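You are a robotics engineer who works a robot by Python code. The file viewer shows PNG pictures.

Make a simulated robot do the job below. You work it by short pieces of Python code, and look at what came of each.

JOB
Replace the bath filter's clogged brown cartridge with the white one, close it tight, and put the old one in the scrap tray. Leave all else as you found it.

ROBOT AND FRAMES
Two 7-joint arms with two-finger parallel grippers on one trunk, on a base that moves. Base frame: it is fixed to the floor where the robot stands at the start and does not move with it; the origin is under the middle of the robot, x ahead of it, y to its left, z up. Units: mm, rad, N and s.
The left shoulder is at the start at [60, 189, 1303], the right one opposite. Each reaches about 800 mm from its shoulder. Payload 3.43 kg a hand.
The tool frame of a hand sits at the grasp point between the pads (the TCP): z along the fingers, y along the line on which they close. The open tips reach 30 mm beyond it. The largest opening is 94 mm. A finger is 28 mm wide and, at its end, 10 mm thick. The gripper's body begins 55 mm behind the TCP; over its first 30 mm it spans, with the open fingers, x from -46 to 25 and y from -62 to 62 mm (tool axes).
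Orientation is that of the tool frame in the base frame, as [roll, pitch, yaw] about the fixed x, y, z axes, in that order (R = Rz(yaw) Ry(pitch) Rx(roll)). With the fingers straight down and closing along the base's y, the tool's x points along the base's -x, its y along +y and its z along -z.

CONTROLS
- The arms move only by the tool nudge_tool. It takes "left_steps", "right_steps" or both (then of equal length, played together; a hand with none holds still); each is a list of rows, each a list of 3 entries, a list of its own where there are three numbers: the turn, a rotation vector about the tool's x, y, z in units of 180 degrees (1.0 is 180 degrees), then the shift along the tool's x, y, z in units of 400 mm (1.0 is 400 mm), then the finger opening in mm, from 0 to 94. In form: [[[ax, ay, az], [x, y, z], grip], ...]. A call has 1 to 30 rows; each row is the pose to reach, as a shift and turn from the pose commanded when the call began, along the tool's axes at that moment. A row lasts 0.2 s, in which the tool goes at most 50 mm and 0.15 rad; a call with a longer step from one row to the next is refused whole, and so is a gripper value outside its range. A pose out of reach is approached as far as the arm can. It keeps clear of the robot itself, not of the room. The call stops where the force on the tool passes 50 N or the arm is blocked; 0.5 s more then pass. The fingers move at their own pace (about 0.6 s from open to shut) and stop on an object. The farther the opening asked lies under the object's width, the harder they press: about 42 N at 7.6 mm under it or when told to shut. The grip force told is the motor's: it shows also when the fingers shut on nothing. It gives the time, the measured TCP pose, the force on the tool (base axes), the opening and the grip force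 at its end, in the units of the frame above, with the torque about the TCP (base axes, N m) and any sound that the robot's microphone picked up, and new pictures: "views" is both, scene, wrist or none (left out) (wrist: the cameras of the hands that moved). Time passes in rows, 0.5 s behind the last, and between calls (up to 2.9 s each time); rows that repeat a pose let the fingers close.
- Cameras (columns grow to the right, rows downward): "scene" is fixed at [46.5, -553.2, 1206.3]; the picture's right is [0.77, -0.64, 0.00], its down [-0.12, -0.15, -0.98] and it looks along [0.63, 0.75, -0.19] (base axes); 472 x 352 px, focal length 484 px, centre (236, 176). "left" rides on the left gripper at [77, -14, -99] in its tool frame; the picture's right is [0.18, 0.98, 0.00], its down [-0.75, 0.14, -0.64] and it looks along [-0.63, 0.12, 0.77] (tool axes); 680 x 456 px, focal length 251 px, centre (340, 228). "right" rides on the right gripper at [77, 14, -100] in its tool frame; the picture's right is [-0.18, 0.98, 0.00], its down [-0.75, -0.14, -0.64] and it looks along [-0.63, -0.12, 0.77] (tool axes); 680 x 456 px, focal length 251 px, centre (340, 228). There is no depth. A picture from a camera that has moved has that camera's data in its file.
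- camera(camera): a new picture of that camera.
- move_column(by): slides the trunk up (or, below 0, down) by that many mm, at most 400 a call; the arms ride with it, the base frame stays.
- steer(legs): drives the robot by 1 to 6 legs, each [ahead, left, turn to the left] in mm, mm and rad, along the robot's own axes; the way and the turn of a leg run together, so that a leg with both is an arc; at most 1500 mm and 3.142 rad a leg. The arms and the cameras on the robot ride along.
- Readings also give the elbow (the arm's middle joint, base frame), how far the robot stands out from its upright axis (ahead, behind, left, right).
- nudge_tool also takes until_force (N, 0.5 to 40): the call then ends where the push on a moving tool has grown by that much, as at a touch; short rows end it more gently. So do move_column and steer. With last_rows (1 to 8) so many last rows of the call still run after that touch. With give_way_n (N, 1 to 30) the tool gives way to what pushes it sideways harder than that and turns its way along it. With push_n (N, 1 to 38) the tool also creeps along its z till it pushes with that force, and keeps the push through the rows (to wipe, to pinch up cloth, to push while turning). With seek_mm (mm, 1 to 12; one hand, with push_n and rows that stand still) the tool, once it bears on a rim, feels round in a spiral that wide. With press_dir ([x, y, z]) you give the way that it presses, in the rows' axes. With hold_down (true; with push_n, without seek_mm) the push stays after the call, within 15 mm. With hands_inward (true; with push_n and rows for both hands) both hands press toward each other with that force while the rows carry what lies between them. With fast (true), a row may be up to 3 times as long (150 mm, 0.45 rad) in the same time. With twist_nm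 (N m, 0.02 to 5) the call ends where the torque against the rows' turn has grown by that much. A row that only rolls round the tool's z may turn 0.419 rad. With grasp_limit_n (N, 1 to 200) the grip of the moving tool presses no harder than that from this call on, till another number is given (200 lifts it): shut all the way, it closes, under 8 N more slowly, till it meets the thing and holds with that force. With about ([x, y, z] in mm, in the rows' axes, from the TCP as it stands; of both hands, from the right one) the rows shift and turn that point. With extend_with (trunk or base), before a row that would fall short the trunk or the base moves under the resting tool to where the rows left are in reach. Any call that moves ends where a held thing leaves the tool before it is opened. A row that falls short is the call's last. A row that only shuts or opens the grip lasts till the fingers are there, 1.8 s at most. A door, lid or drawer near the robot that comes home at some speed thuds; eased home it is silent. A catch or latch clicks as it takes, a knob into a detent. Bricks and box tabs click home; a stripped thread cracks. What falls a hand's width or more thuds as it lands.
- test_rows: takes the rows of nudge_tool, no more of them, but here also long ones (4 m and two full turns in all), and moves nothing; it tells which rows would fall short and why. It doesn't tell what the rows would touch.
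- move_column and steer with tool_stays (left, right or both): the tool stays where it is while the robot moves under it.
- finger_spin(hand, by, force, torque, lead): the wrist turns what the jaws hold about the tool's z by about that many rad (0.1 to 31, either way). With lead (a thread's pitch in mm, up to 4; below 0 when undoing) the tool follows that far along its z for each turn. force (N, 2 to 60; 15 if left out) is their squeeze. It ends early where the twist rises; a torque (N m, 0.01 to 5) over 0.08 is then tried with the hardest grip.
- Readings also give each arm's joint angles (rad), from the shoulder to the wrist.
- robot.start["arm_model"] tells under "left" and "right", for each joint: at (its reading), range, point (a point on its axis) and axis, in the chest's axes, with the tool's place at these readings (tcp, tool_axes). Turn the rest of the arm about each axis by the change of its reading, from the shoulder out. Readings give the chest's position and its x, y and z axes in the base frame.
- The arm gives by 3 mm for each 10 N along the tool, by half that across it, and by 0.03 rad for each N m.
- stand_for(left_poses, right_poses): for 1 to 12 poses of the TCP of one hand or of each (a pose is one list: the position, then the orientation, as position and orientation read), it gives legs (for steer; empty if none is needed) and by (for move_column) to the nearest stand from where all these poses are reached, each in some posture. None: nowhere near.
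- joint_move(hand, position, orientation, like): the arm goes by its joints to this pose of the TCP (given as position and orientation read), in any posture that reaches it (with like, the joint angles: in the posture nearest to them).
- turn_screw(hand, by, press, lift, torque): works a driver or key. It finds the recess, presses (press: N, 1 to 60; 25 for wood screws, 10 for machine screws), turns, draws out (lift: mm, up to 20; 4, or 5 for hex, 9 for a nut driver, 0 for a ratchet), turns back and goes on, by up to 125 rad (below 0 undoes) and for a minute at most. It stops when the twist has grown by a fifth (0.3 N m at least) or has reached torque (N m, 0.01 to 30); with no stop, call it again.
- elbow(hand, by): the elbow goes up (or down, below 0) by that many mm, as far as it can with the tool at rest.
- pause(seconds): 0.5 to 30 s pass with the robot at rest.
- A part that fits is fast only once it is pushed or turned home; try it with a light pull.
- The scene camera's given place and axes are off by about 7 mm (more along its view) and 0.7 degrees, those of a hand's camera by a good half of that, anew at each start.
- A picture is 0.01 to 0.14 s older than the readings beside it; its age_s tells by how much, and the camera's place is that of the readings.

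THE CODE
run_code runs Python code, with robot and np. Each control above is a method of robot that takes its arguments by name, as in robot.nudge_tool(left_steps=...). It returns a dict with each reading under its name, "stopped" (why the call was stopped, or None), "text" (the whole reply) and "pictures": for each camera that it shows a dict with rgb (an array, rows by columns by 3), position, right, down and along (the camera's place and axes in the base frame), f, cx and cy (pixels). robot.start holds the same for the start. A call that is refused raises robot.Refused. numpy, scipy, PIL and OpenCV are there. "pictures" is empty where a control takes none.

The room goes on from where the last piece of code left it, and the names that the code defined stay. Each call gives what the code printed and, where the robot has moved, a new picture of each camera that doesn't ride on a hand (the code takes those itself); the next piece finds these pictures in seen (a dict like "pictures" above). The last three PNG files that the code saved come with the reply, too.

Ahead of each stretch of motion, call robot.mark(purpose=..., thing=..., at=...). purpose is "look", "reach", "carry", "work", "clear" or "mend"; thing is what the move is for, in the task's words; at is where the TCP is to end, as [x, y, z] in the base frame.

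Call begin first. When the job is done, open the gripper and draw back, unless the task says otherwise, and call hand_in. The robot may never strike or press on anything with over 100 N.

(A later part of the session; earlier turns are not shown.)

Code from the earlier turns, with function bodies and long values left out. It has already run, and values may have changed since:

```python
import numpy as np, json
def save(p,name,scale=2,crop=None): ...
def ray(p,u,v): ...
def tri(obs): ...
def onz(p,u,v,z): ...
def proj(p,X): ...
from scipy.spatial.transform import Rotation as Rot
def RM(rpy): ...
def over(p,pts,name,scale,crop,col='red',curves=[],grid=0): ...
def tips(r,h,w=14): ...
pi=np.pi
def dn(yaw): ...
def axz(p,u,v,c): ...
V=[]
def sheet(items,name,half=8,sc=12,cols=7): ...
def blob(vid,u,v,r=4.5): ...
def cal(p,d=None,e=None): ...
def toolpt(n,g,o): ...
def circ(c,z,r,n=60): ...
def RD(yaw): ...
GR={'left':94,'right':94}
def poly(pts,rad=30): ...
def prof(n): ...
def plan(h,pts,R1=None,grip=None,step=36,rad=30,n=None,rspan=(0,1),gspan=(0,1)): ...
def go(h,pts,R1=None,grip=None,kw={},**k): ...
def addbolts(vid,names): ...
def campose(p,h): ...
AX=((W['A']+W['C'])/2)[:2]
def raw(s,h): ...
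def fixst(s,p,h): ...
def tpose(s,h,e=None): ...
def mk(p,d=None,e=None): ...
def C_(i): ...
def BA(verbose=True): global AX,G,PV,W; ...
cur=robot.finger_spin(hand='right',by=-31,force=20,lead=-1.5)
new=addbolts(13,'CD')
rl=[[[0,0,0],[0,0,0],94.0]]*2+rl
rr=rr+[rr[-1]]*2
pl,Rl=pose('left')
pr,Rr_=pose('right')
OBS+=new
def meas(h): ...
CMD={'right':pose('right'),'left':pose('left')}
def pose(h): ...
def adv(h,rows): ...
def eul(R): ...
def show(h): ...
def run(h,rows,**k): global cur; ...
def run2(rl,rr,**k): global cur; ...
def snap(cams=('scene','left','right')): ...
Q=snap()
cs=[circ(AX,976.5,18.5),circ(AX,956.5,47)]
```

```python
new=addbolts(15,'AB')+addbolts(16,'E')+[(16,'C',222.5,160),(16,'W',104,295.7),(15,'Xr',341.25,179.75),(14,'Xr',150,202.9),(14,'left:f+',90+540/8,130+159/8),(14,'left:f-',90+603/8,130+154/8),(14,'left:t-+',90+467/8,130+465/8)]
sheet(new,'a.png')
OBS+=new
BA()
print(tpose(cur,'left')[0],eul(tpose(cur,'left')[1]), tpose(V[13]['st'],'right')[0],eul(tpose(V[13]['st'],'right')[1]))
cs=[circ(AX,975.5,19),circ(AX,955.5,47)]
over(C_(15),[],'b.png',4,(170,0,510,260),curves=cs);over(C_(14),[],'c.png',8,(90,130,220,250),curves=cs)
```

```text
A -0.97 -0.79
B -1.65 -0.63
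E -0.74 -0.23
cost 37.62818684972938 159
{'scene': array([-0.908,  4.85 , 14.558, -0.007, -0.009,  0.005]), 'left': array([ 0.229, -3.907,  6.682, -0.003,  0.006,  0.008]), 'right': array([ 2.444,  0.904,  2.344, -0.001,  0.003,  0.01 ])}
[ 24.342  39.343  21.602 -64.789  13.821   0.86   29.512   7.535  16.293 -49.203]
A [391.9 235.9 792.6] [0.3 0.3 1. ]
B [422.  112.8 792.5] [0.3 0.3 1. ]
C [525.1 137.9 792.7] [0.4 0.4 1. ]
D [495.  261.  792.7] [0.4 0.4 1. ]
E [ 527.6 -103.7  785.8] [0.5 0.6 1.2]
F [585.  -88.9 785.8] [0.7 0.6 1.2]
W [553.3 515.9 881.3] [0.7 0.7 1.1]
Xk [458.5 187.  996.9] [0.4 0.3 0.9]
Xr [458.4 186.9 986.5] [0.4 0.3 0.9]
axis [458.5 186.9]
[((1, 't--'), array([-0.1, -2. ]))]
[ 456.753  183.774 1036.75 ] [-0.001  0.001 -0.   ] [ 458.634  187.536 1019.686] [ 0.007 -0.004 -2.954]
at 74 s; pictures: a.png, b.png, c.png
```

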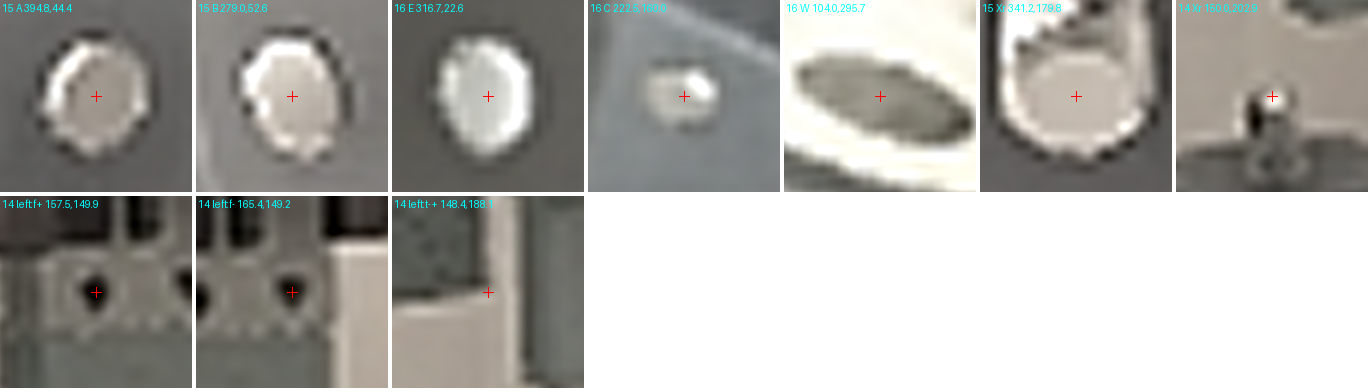

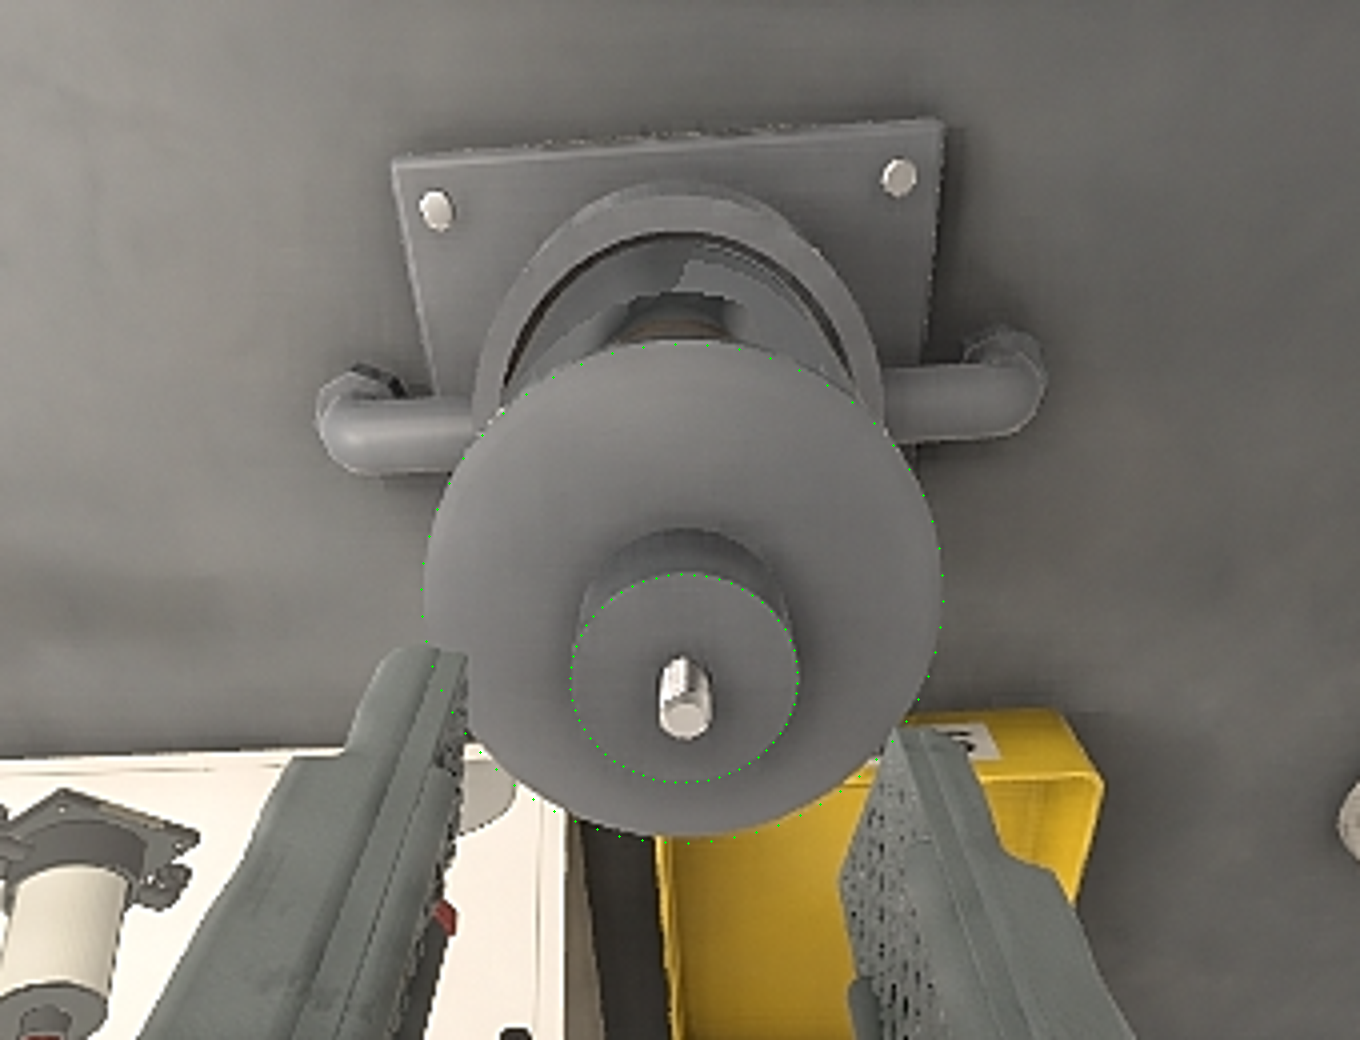

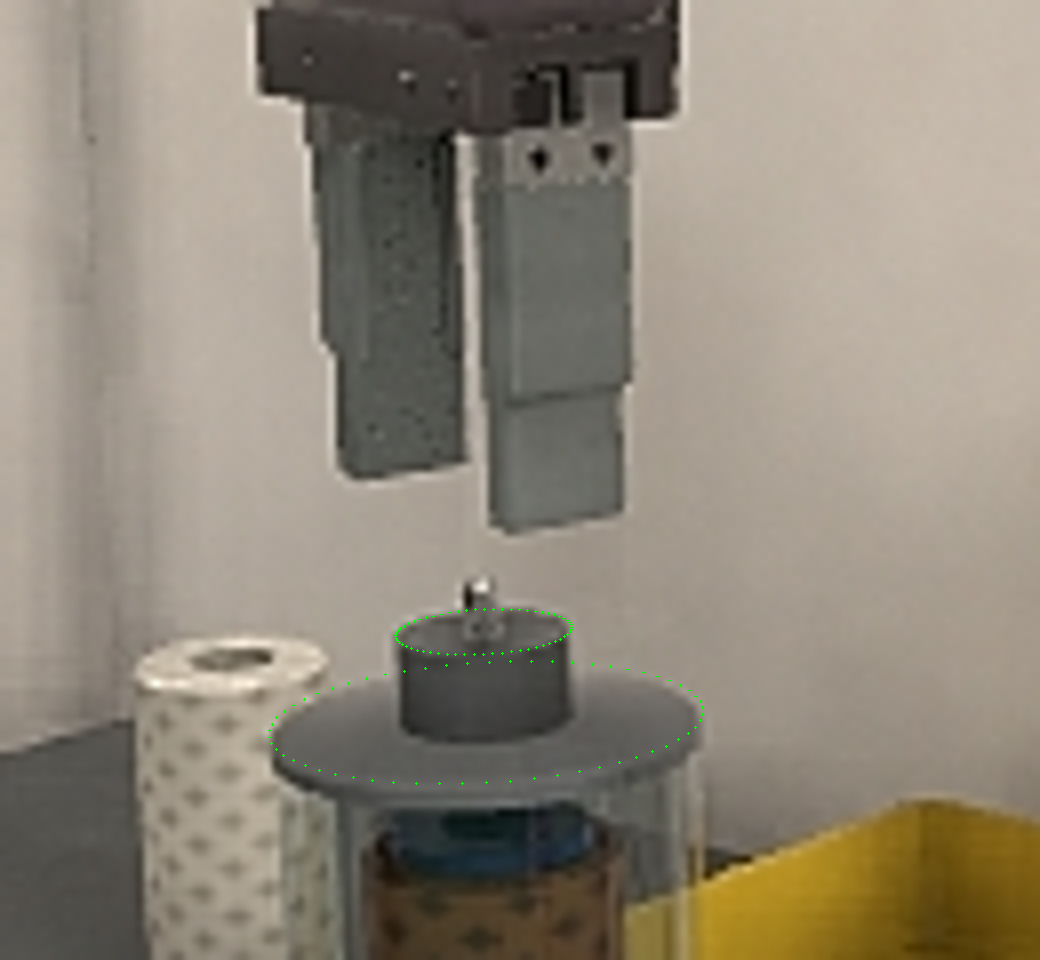

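```python
def sync(h): CMD[h]=tpose(cur,h)
sync('left')
robot.mark(purpose='reach',thing="bath filter's clear bowl",at=[458.5,186.9,988])
rows=plan('left',[[AX[0],AX[1],1015],[AX[0],AX[1],988]],RD(0),56,n=4,rad=10)
rows+=[[rows[-1][0],rows[-1][1],0.0]]
run('left',rows,grasp_limit_n=40)
Q=snap(('scene','left'))
over(C_(Q['left']),[],'a.png',4,(170,0,510,260),curves=cs); save(Q['scene'],'b.png',8,(90,130,220,250))
```

```text
left t 75.3 [459.1 187.6 986.2] rpy [ 0.005  0.003 -0.001] cmd [458.5 186.9 988. ] F [0.3, -0.1, 0.4] M [0.0, 0.0, -0.02] open 36.6 gf 42.3 stopped None
   ["left joints allow a turn about the tool's z of: [3.491, -2.618]"]
  rest left [459.4 187.1 986.7] [ 0.005  0.002 -0.001] minus cmd [ 1.   0.2 -1.3]
views {'scene': 17, 'left': 18}
at 75 s; pictures: scene, a.png, b.png
```

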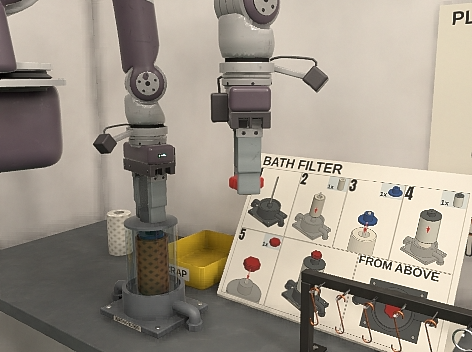

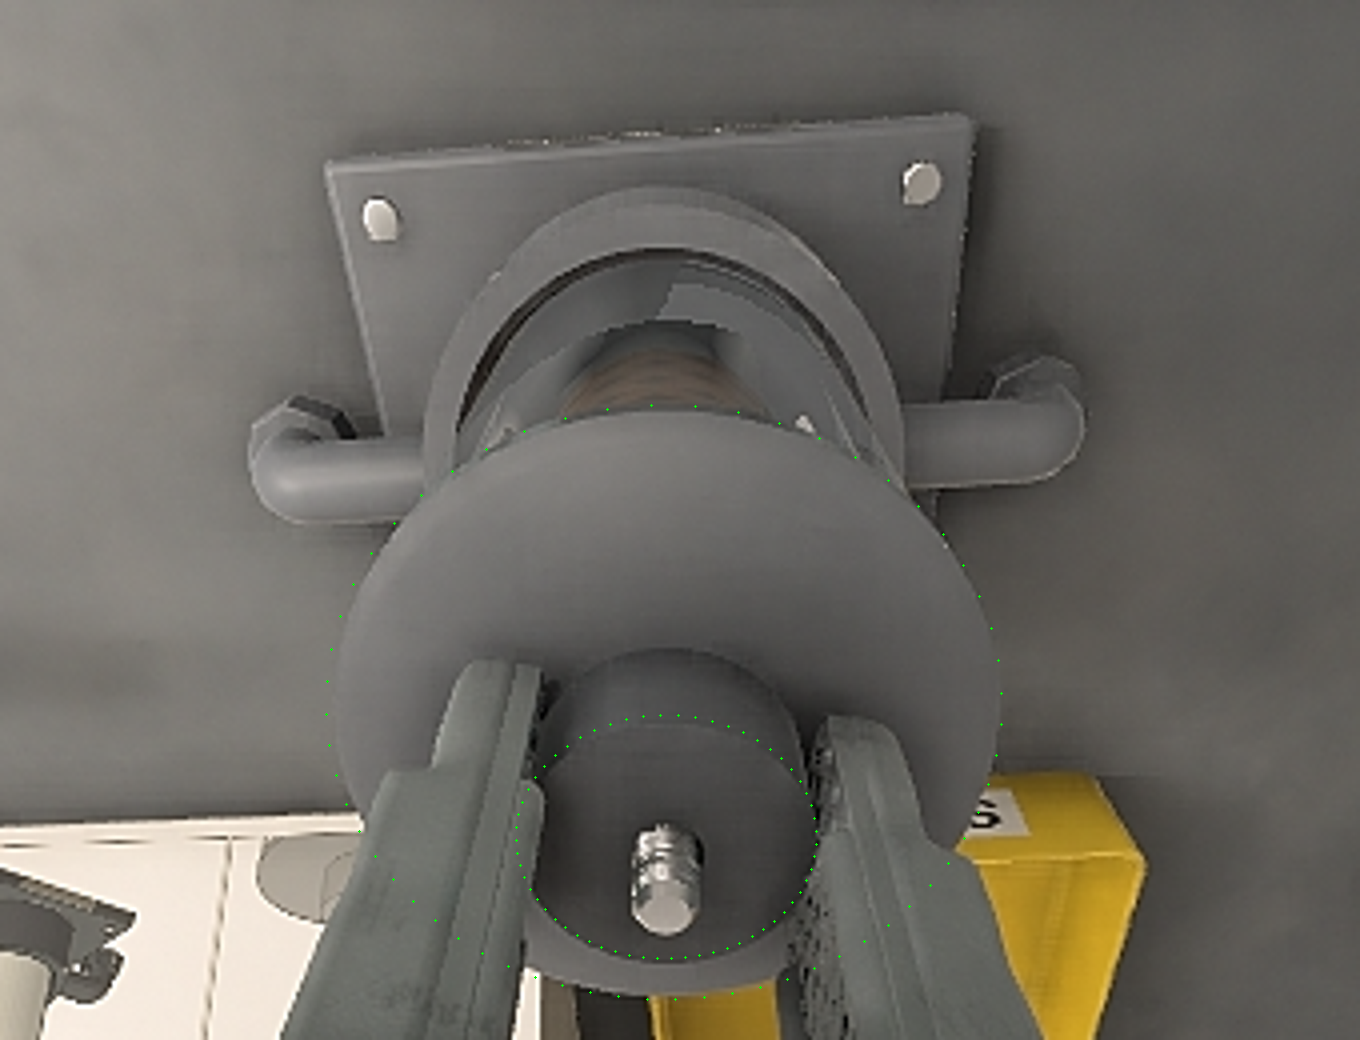

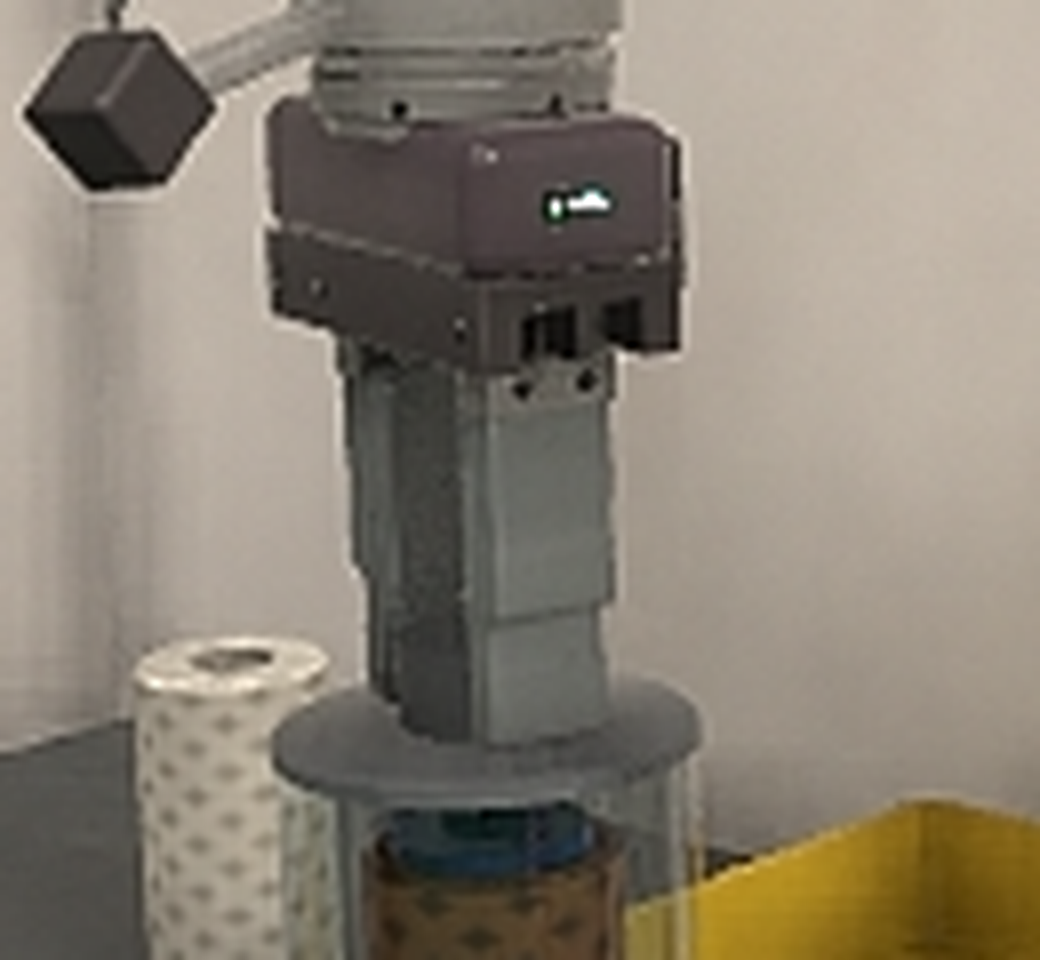

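```python
BOWL_HOME=meas('left'); BOWL_VIEW=18
def line(h,pts,grip=None,R1=None):
    p0,R0=pose(h); rv=np.zeros(3) if R1 is None else Rot.from_matrix(R0.T@R1).as_rotvec()
    return [[list(map(float,rv/pi*min(1,(i+1)/min(2,len(pts))))),list(map(float,R0.T@(np.array(p,float)-p0)/400)),float(GR[h] if grip is None else grip)] for i,p in enumerate(pts)]
p=CMD['left'][0]
rows=line('left',[p+[0,0,d] for d in (3,9,18,30,46,70,100,135,165,185,192)])
print(robot.test_rows(left_steps=rows+line('left',[[365,490,1180],[365,490,945],[420,345,825],[553,516,885],[640,290,890]]))['text'])
robot.mark(purpose='carry',thing="bath filter's clear bowl",at=[365,490,948])
run('left',rows)
Q=snap()
save(Q['left'],'a.png',2); save(Q['scene'],'b.png',5,(80,70,240,345)); save(Q['right'],'c.png',5,(130,130,330,310))
```

```text
every row is in reach
left t 78.0 [ 457.5  187.1 1180. ] rpy [ 0.005  0.003 -0.001] cmd [ 458.5  186.9 1180. ] F [0.2, -0.8, -1.9] M [-0.02, -0.04, 0.0] open 36.6 gf 42.3 stopped None
   ["left joints allow a turn about the tool's z of: [3.316, -2.618]"]
  rest left [ 458.6  186.5 1180. ] [ 0.004  0.003 -0.001] minus cmd [ 0.1 -0.3  0. ]
  rest right [ 461.7  -70.  1084.3] [-0.005 -0.004  2.528] minus cmd [ 1.7 -0.  -0.7]
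views {'scene': 19, 'left': 20, 'right': 21}
at 78 s; pictures: scene, a.png, b.png, c.png
```

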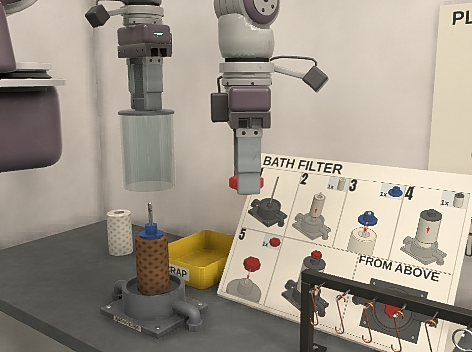

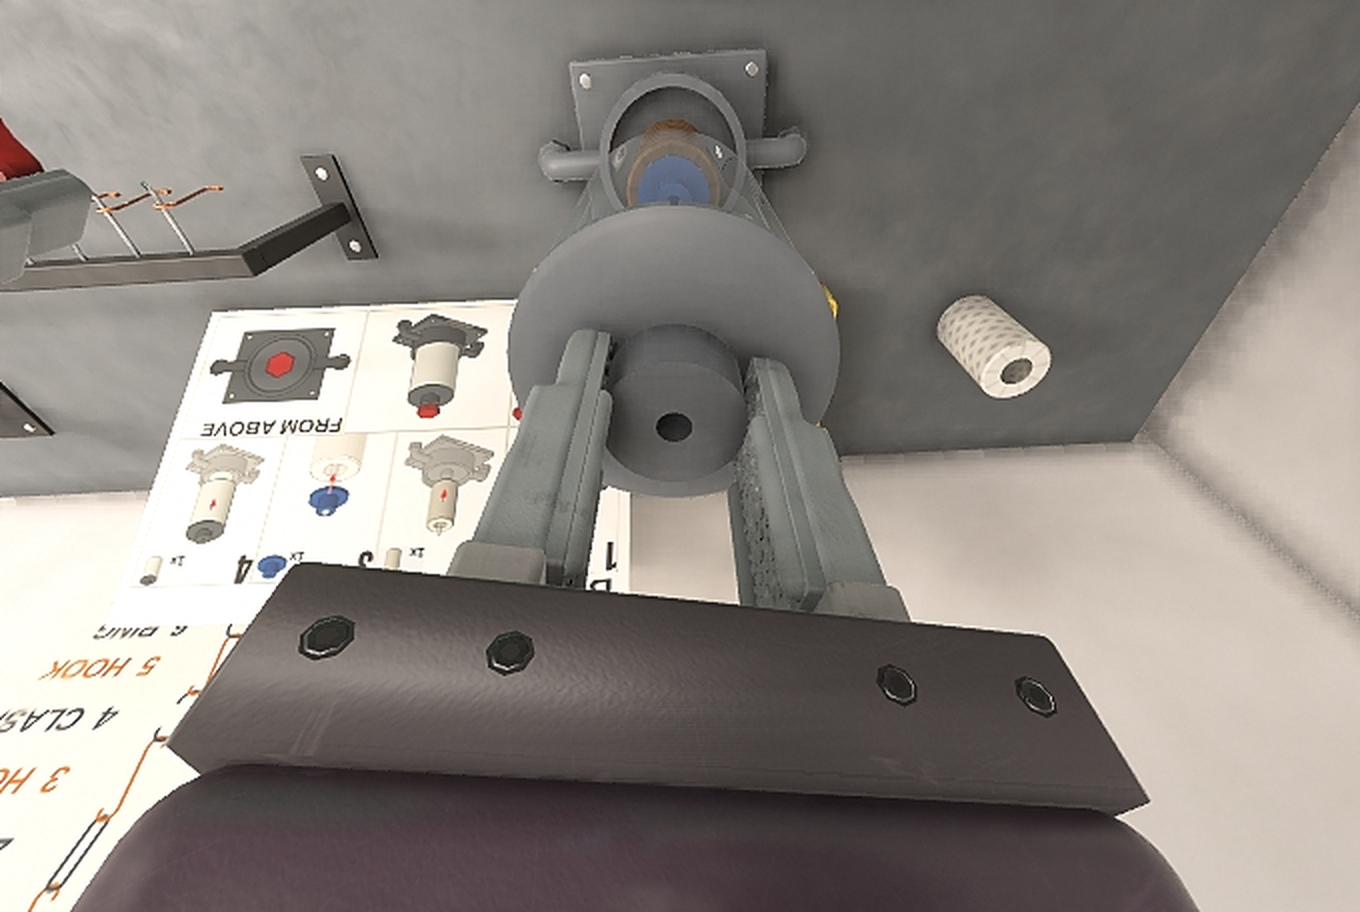

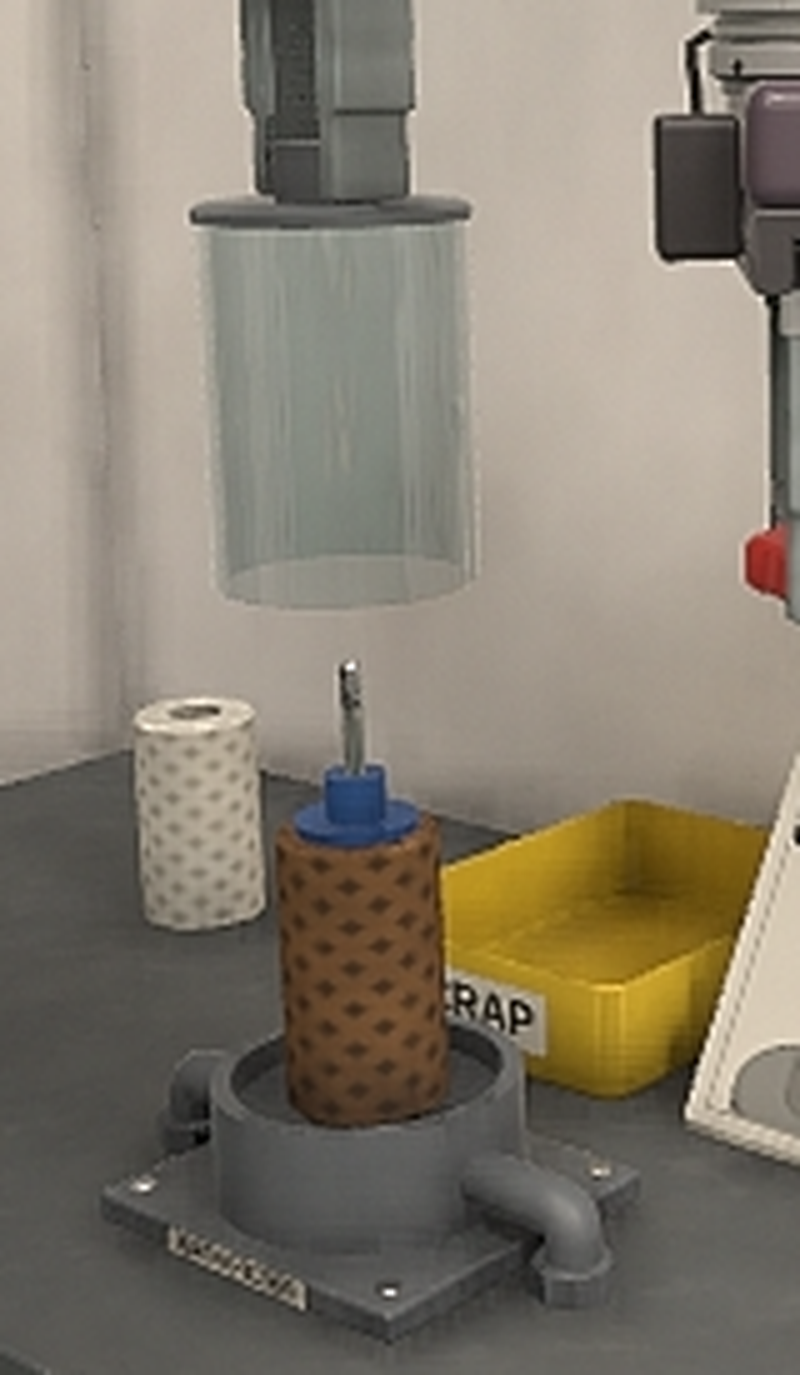

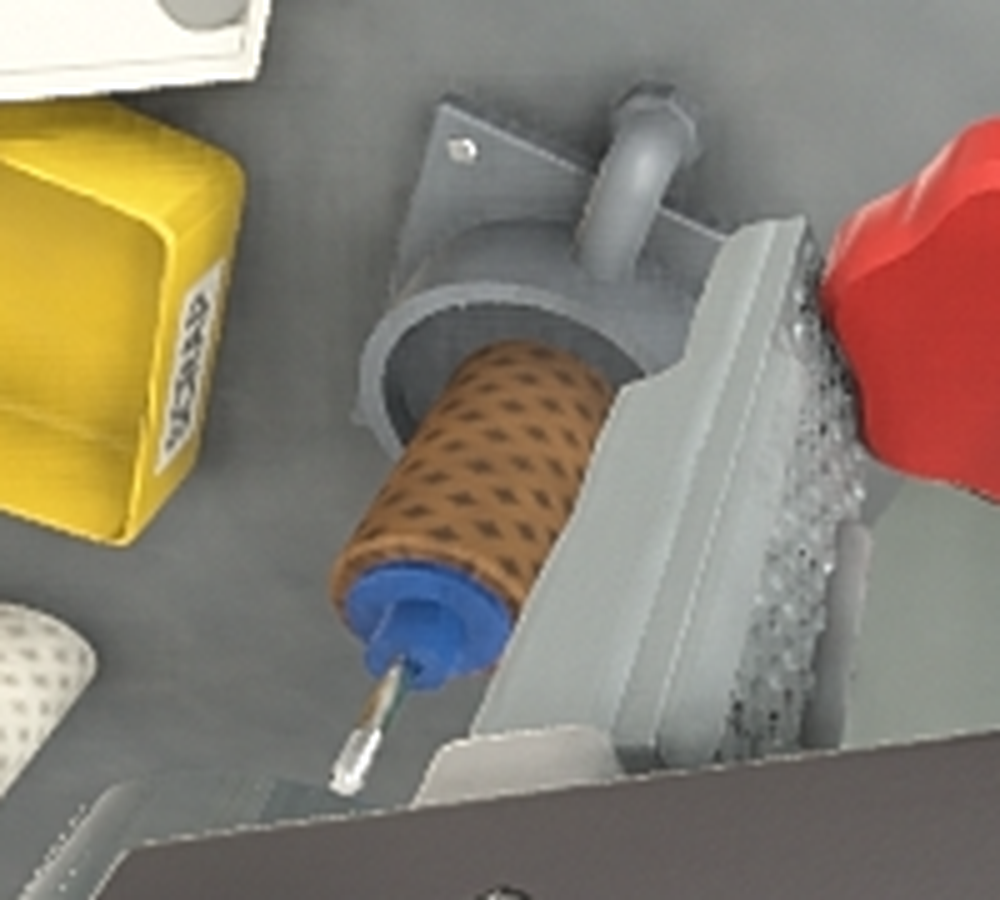

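```python
Sc=C_(19)
for n,(u,v) in dict(bowlbot=(347,582),bosstop=(355,772),bossl=(326,790),bossr=(386,790),flange=(357,817),fl=(296,822),fr=(419,818),cart=(358,829)).items():
    x=axz(Sc,80+u/5,70+v/5,AX); print(n,x,np.linalg.norm(x[:2]-AX).round(1))
zb=axz(Sc,80+347/5,70+582/5,AX)[2]; zset=781+(1180-zb); print(zset)
BOWL_UP=meas('left')
BP=np.array([365.,490.])
robot.mark(purpose='carry',thing="bath filter's clear bowl",at=[365,490,float(zset)])
go('left',[[BP[0],BP[1],1150],[BP[0],BP[1],zset+8]],rad=170)
rows=line('left',[[BP[0],BP[1],zset+8-d] for d in (3,5,7,8.5,10,11.5,13)])
run('left',rows,until_force=2.5)
Q=snap(('scene','left')); save(Q['left'],'a.png',2); save(Q['scene'],'b.png',6,(0,150,160,300))
```

```text
bowlbot [ 458.2  187.  1016. ] 0.3
bosstop [458.2 187.  947.3] 0.3
bossl [449.1 191.9 941.4] 10.6
bossr [467.3 181.8 940. ] 10.2
flange [458.2 187.  930.7] 0.3
fl [439.3 196.8 930.4] 21.6
fr [476.9 176.  929.1] 21.4
cart [458.3 186.9 926.2] 0.2
945.0
left t 82.2 [366.4 490.1 952. ] rpy [ 0.005  0.003 -0.001] cmd [365. 490. 953.] F [0.2, -0.6, -2.5] M [0.01, -0.01, 0.0] open 36.6 gf 41.7 stopped None
   ["left joints allow a turn about the tool's z of: [5.061, -6.283]"]
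left t 84.3 [366.  491.3 941.6] rpy [ 0.003  0.003 -0.001] cmd [366.  491.3 941.6] F [0.3, 0.1, -2.4] M [0.0, -0.06, 0.01] open 36.6 gf 41.4 stopped stopped in row 7 (left hand): the force on the tool changed by as much as was asked; the commanded pose now lies on the row's line, as far along as the tool got
   ["left joints allow a turn about the tool's z of: [5.061, -6.283]", "stopped in row 7 (left hand): the force on the tool changed by as much as was asked; the commanded pose now lies on the row's line, as far along as the tool got"]
  rest left [366.4 490.1 941.9] [ 0.002  0.002 -0.002] minus cmd [ 0.4 -1.2  0.3]
views {'scene': 22, 'left': 23}
at 84 s; pictures: scene, a.png, b.png
```

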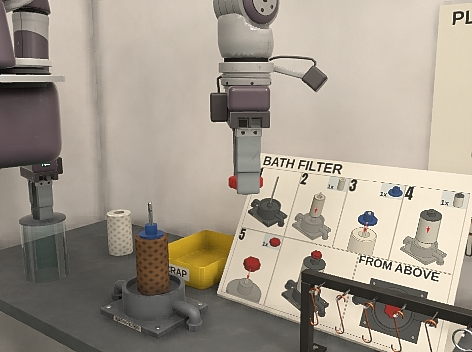

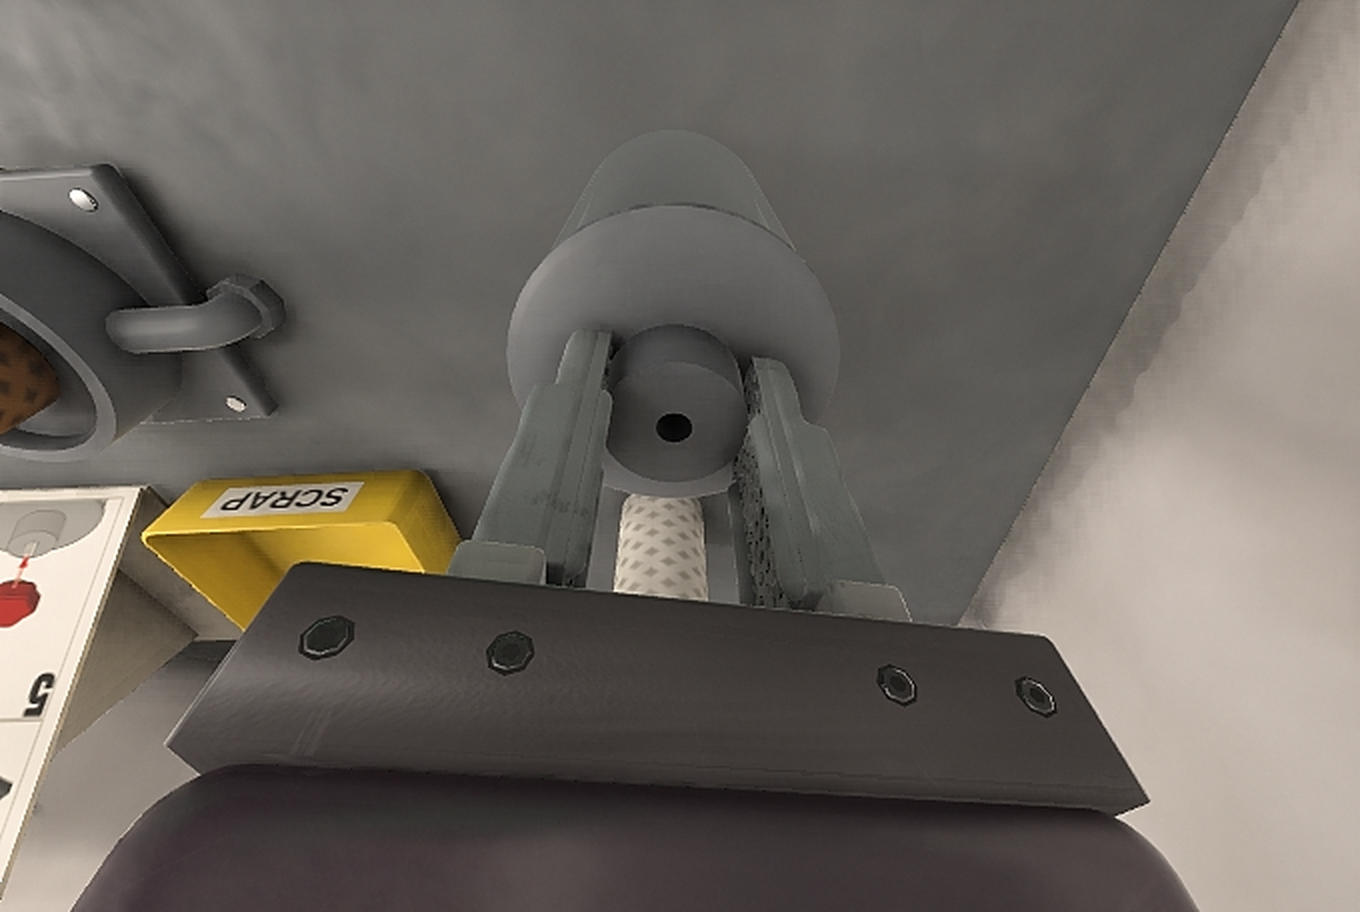

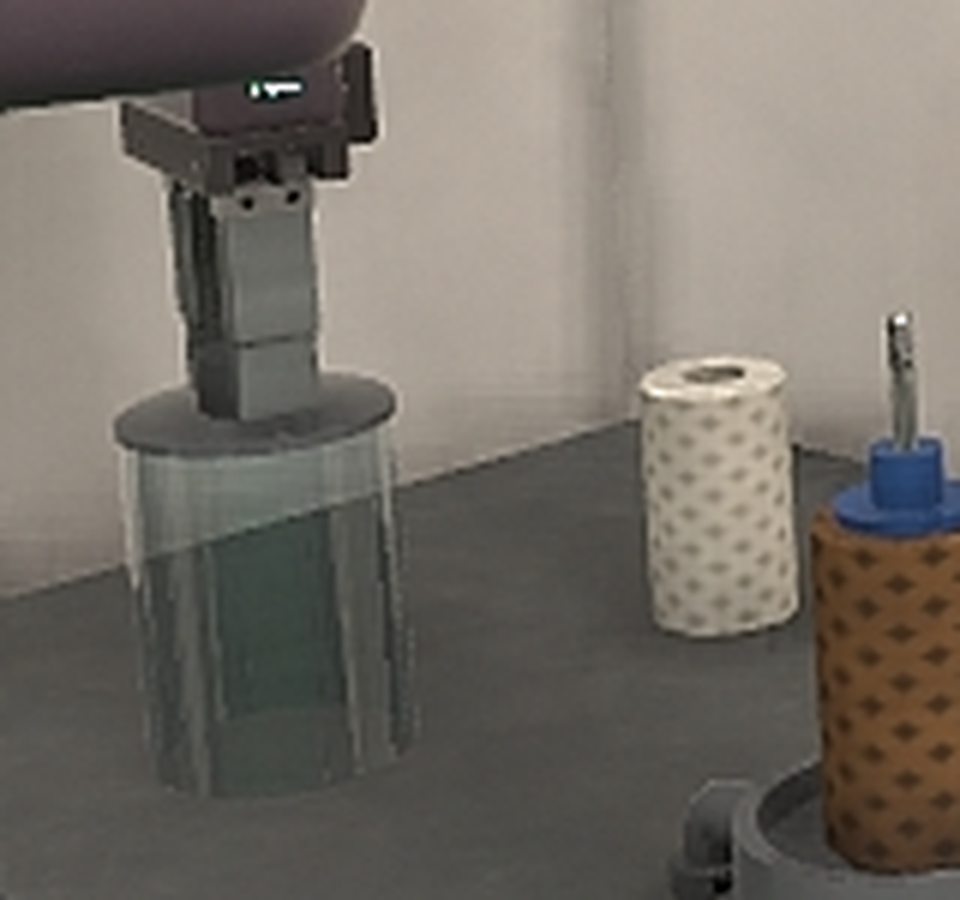

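```python
x=meas('left')[0]
cs=[circ(x,x[2]-164,45.5),circ(W['W'],778,28),circ(W['W'],881,28)]
over(C_(22),[],'a.png',9,(10,195,150,295),curves=cs); over(C_(21),[],'b.png',10,(80,240,160,310),curves=cs[1:])
# plate corner foot
e1=(W['A']-W['B']);e1/=np.linalg.norm(e1)
print(tri([(C_(0),90+545/8,180+1272/8),(C_(18),170+328/4,160/4)]))
```

```text
(array([413.8,  99. , 781.5]), [0.4, 0.4])
at 84 s; pictures: a.png, b.png
```

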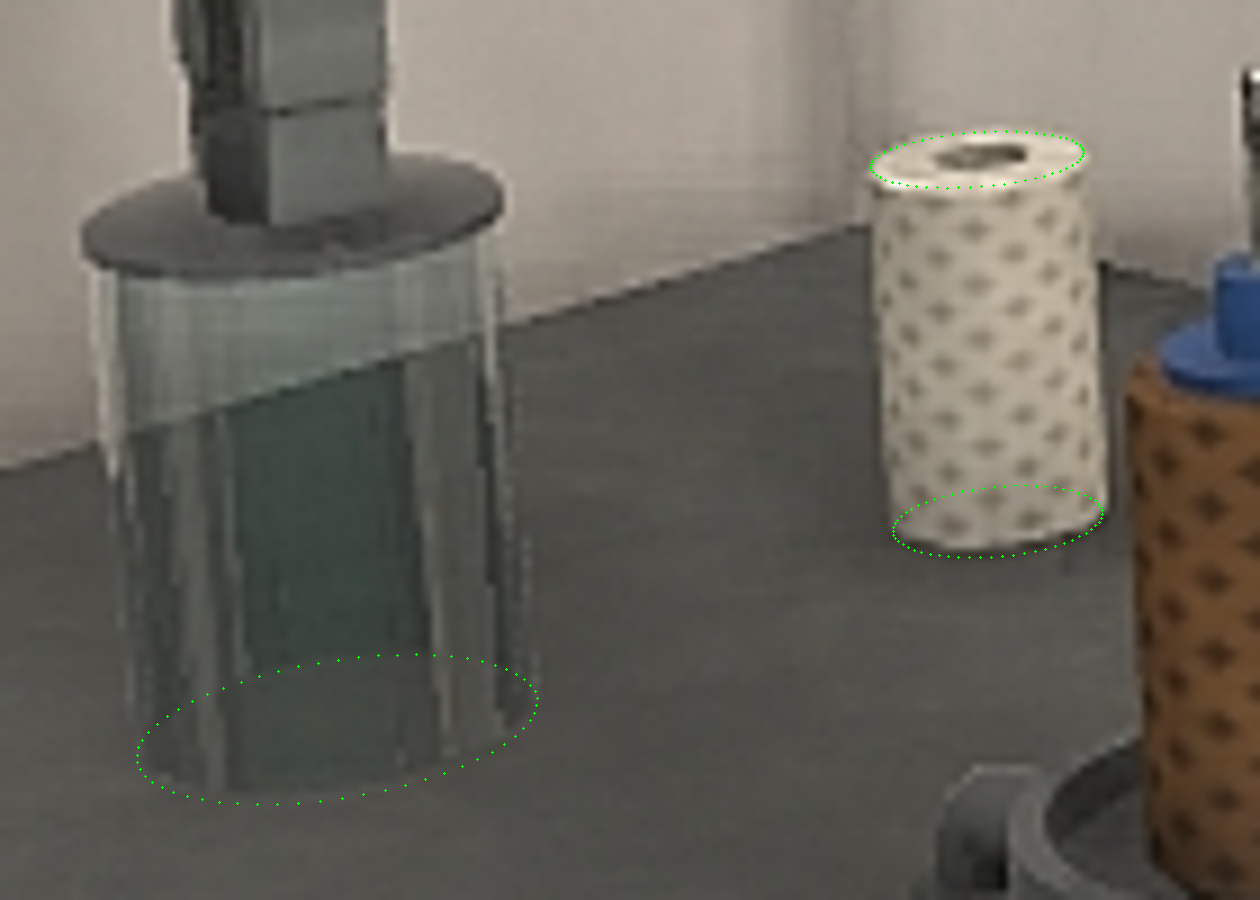

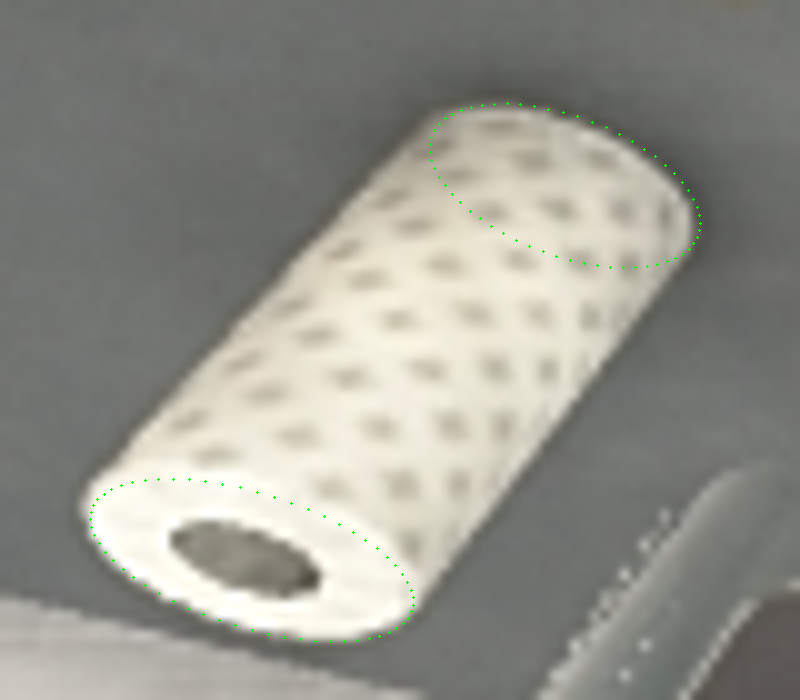

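```python
BOWL_SET=meas('left'); BOWL_SETVIEW=23
sync('left'); p=CMD['left'][0]
robot.mark(purpose='clear',thing="bath filter's clear bowl",at=[float(v) for v in p])
run('left',line('left',[p],grip=50))
robot.mark(purpose='reach',thing="blue cap on the brown cartridge",at=[458.5,186.9,963])
go('left',[[p[0],p[1],1020],[AX[0],AX[1],1065],[AX[0],AX[1],990]],RD(0),50,rad=[45,45],rspan=(0.1,0.9))
Q=snap(('scene','left'))
cs=[circ(AX,947,10.5),circ(AX,930.5,21.5),circ(AX,986.5,3.5,16)]
over(C_(Q['left']),[],'a.png',5,(210,30,470,260),curves=cs); save(Q['scene'],'b.png',6,(0,150,200,300))
```

```text
left t 84.9 [366.  491.7 941.6] rpy [ 0.003  0.004 -0.001] cmd [366.4 490.1 941.9] F [-0.7, -0.5, 0.0] M [0.0, 0.02, 0.0] open 50.3 gf 0.0 stopped None
   ['left_mean force: [-0.09, -0.11, -1.07]', 'right_mean force: [0.02, 0.07, -0.27]', "left joints allow a turn about the tool's z of: [5.061, -6.283]"]
left t 89.1 [458.1 187.9 989.7] rpy [-0.003  0.001  0.001] cmd [458.5 186.9 990. ] F [-0.4, 0.3, -0.1] M [0.03, 0.01, -0.02] open 50.3 gf 0.0 stopped None
   ["left joints allow a turn about the tool's z of: [3.316, -2.618]"]
  rest left [457.3 187.3 989.4] [-0.001  0.001  0.   ] minus cmd [-1.1  0.4 -0.6]
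views {'scene': 24, 'left': 25}
at 89 s; pictures: scene, a.png, b.png
```

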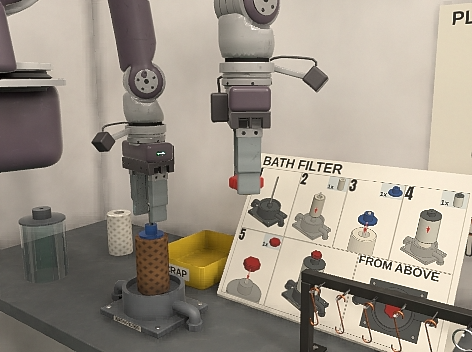

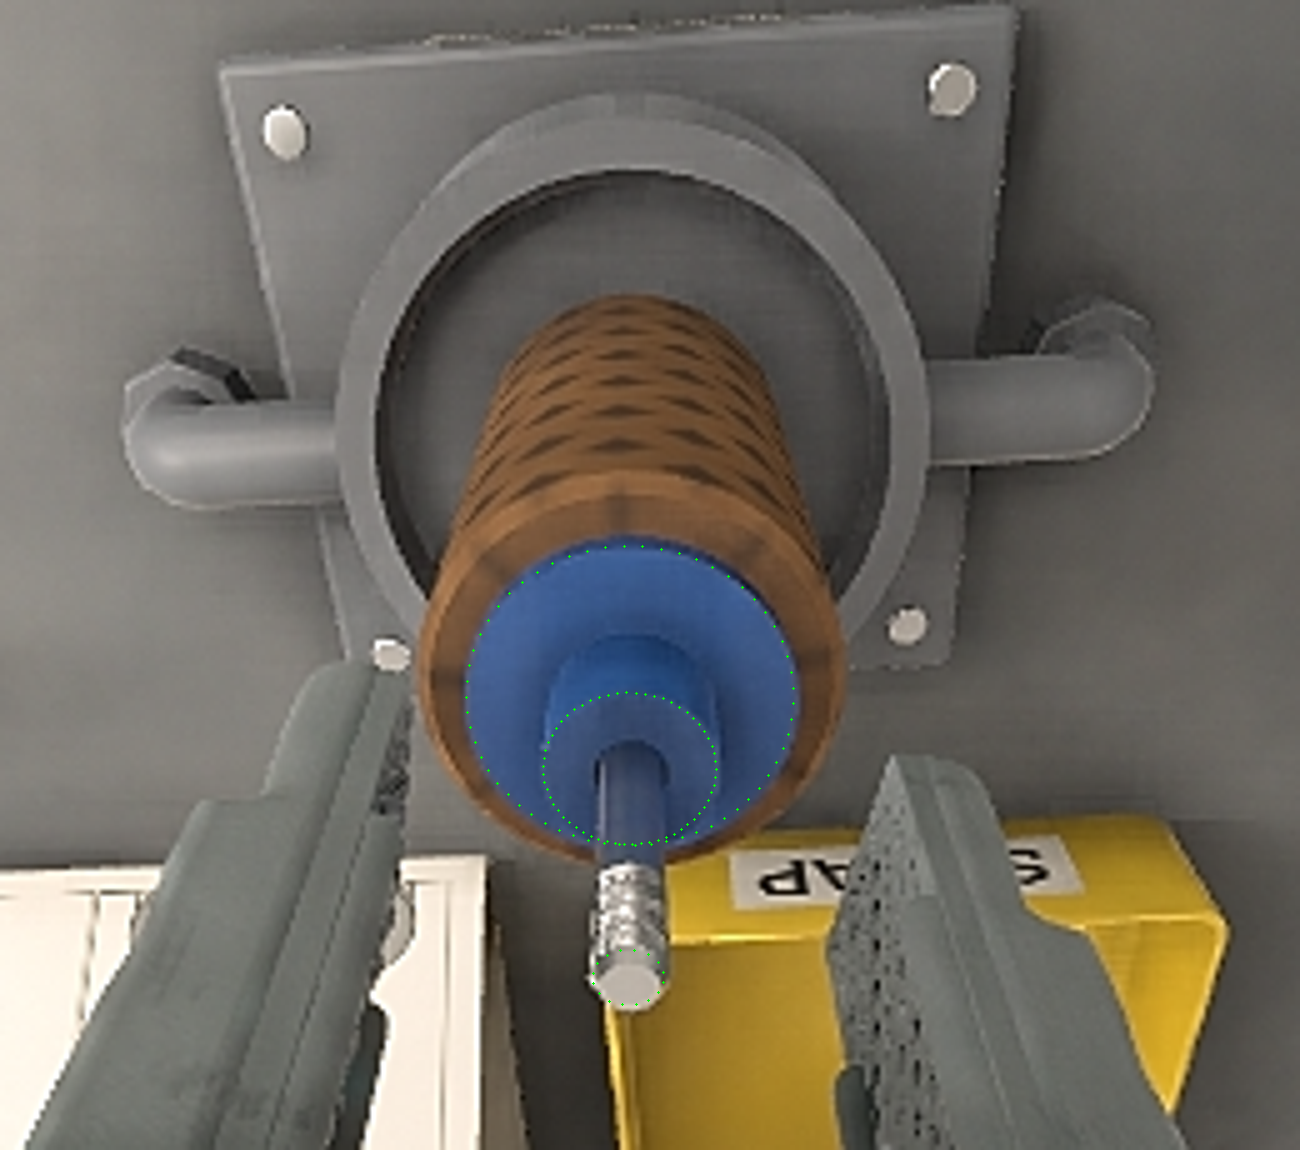

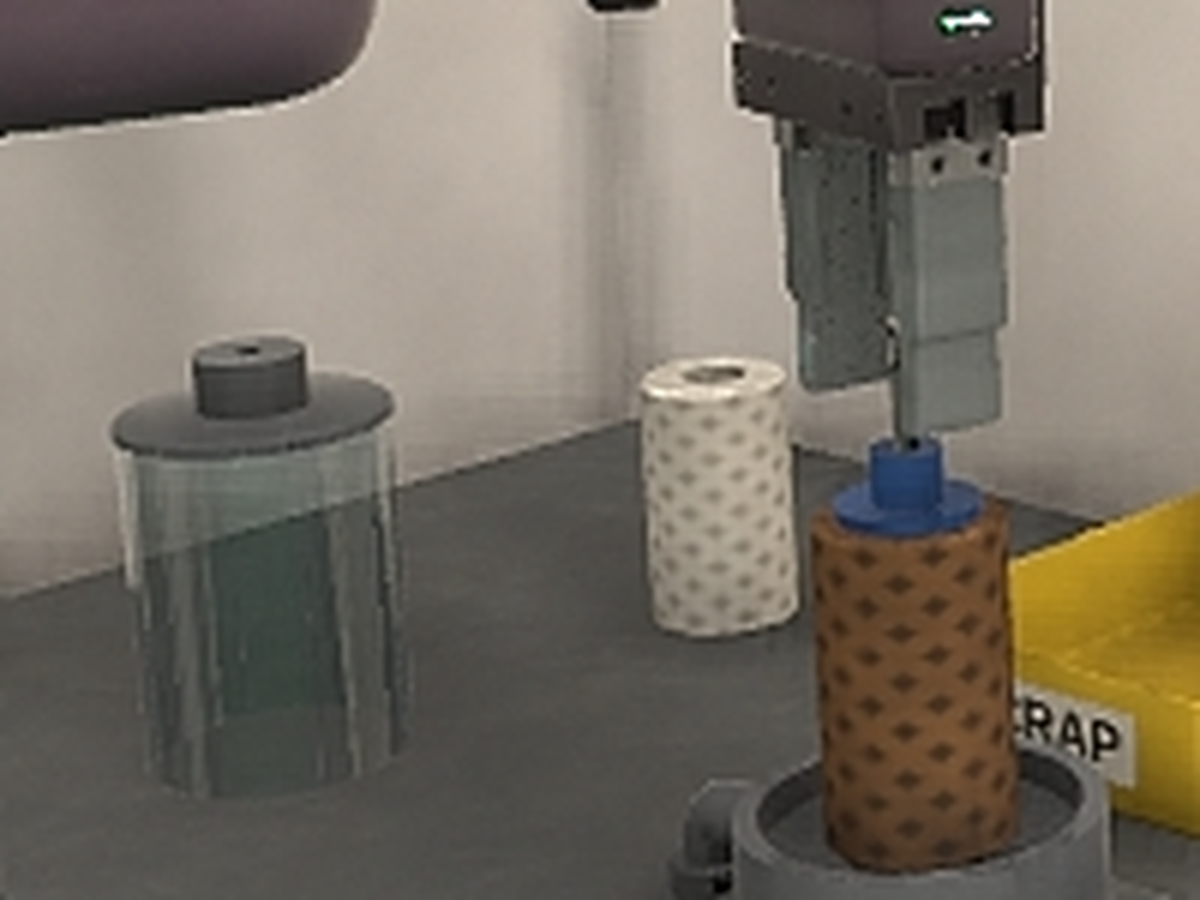

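```python
sync('left')
rows=line('left',[[AX[0],AX[1],z] for z in (981,970,964)],R1=RD(0),grip=36); rows+=[[rows[-1][0],rows[-1][1],0.0]]
run('left',rows,grasp_limit_n=25)
Q=snap(('scene','left')); CAP_HOME=meas('left'); CAP_VIEW=Q['left']['id']
over(C_(Q['left']),[],'c.png',5,(210,60,470,290),curves=cs)
assert 18<cur['left_opening']<23 and np.linalg.norm(cur['left_ft_force'])<8
p=CMD['left'][0]
robot.mark(purpose='carry',thing="blue cap",at=[420,345,820])
run('left',line('left',[p+[0,0,d] for d in (3,9,19,32,46,61,75,83)]))
Q=snap()
save(Q['left'],'a.png',5,(210,60,470,290)); save(Q['scene'],'b.png',8,(90,140,220,270))
```

```text
left t 91.2 [458.9 187.4 965.3] rpy [ 0.004 -0.003  0.001] cmd [458.5 186.9 964. ] F [0.1, 0.8, 1.3] M [0.05, 0.03, -0.03] open 20.5 gf 23.7 stopped None
   ["left joints allow a turn about the tool's z of: [6.109, -2.618]"]
  rest left [459.3 186.7 965.4] [ 0.004 -0.002 -0.001] minus cmd [ 0.8 -0.1  1.4]
views {'scene': 26, 'left': 27}
left t 93.3 [ 458.6  187.1 1047.9] rpy [ 0.004 -0.003  0.001] cmd [ 458.5  186.9 1047. ] F [0.9, 0.3, -0.8] M [0.01, 0.0, 0.02] open 20.4 gf 23.5 stopped None
   ["left joints allow a turn about the tool's z of: [3.316, -2.618]"]
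  rest left [ 458.9  186.3 1048.1] [ 0.004 -0.002 -0.   ] minus cmd [ 0.4 -0.5  1.1]
  rest right [ 461.1  -69.4 1084.2] [-0.006 -0.004  2.528] minus cmd [ 1.1  0.6 -0.8]
views {'scene': 28, 'left': 29, 'right': 30}
at 93 s; pictures: scene, c.png, a.png, b.png
```

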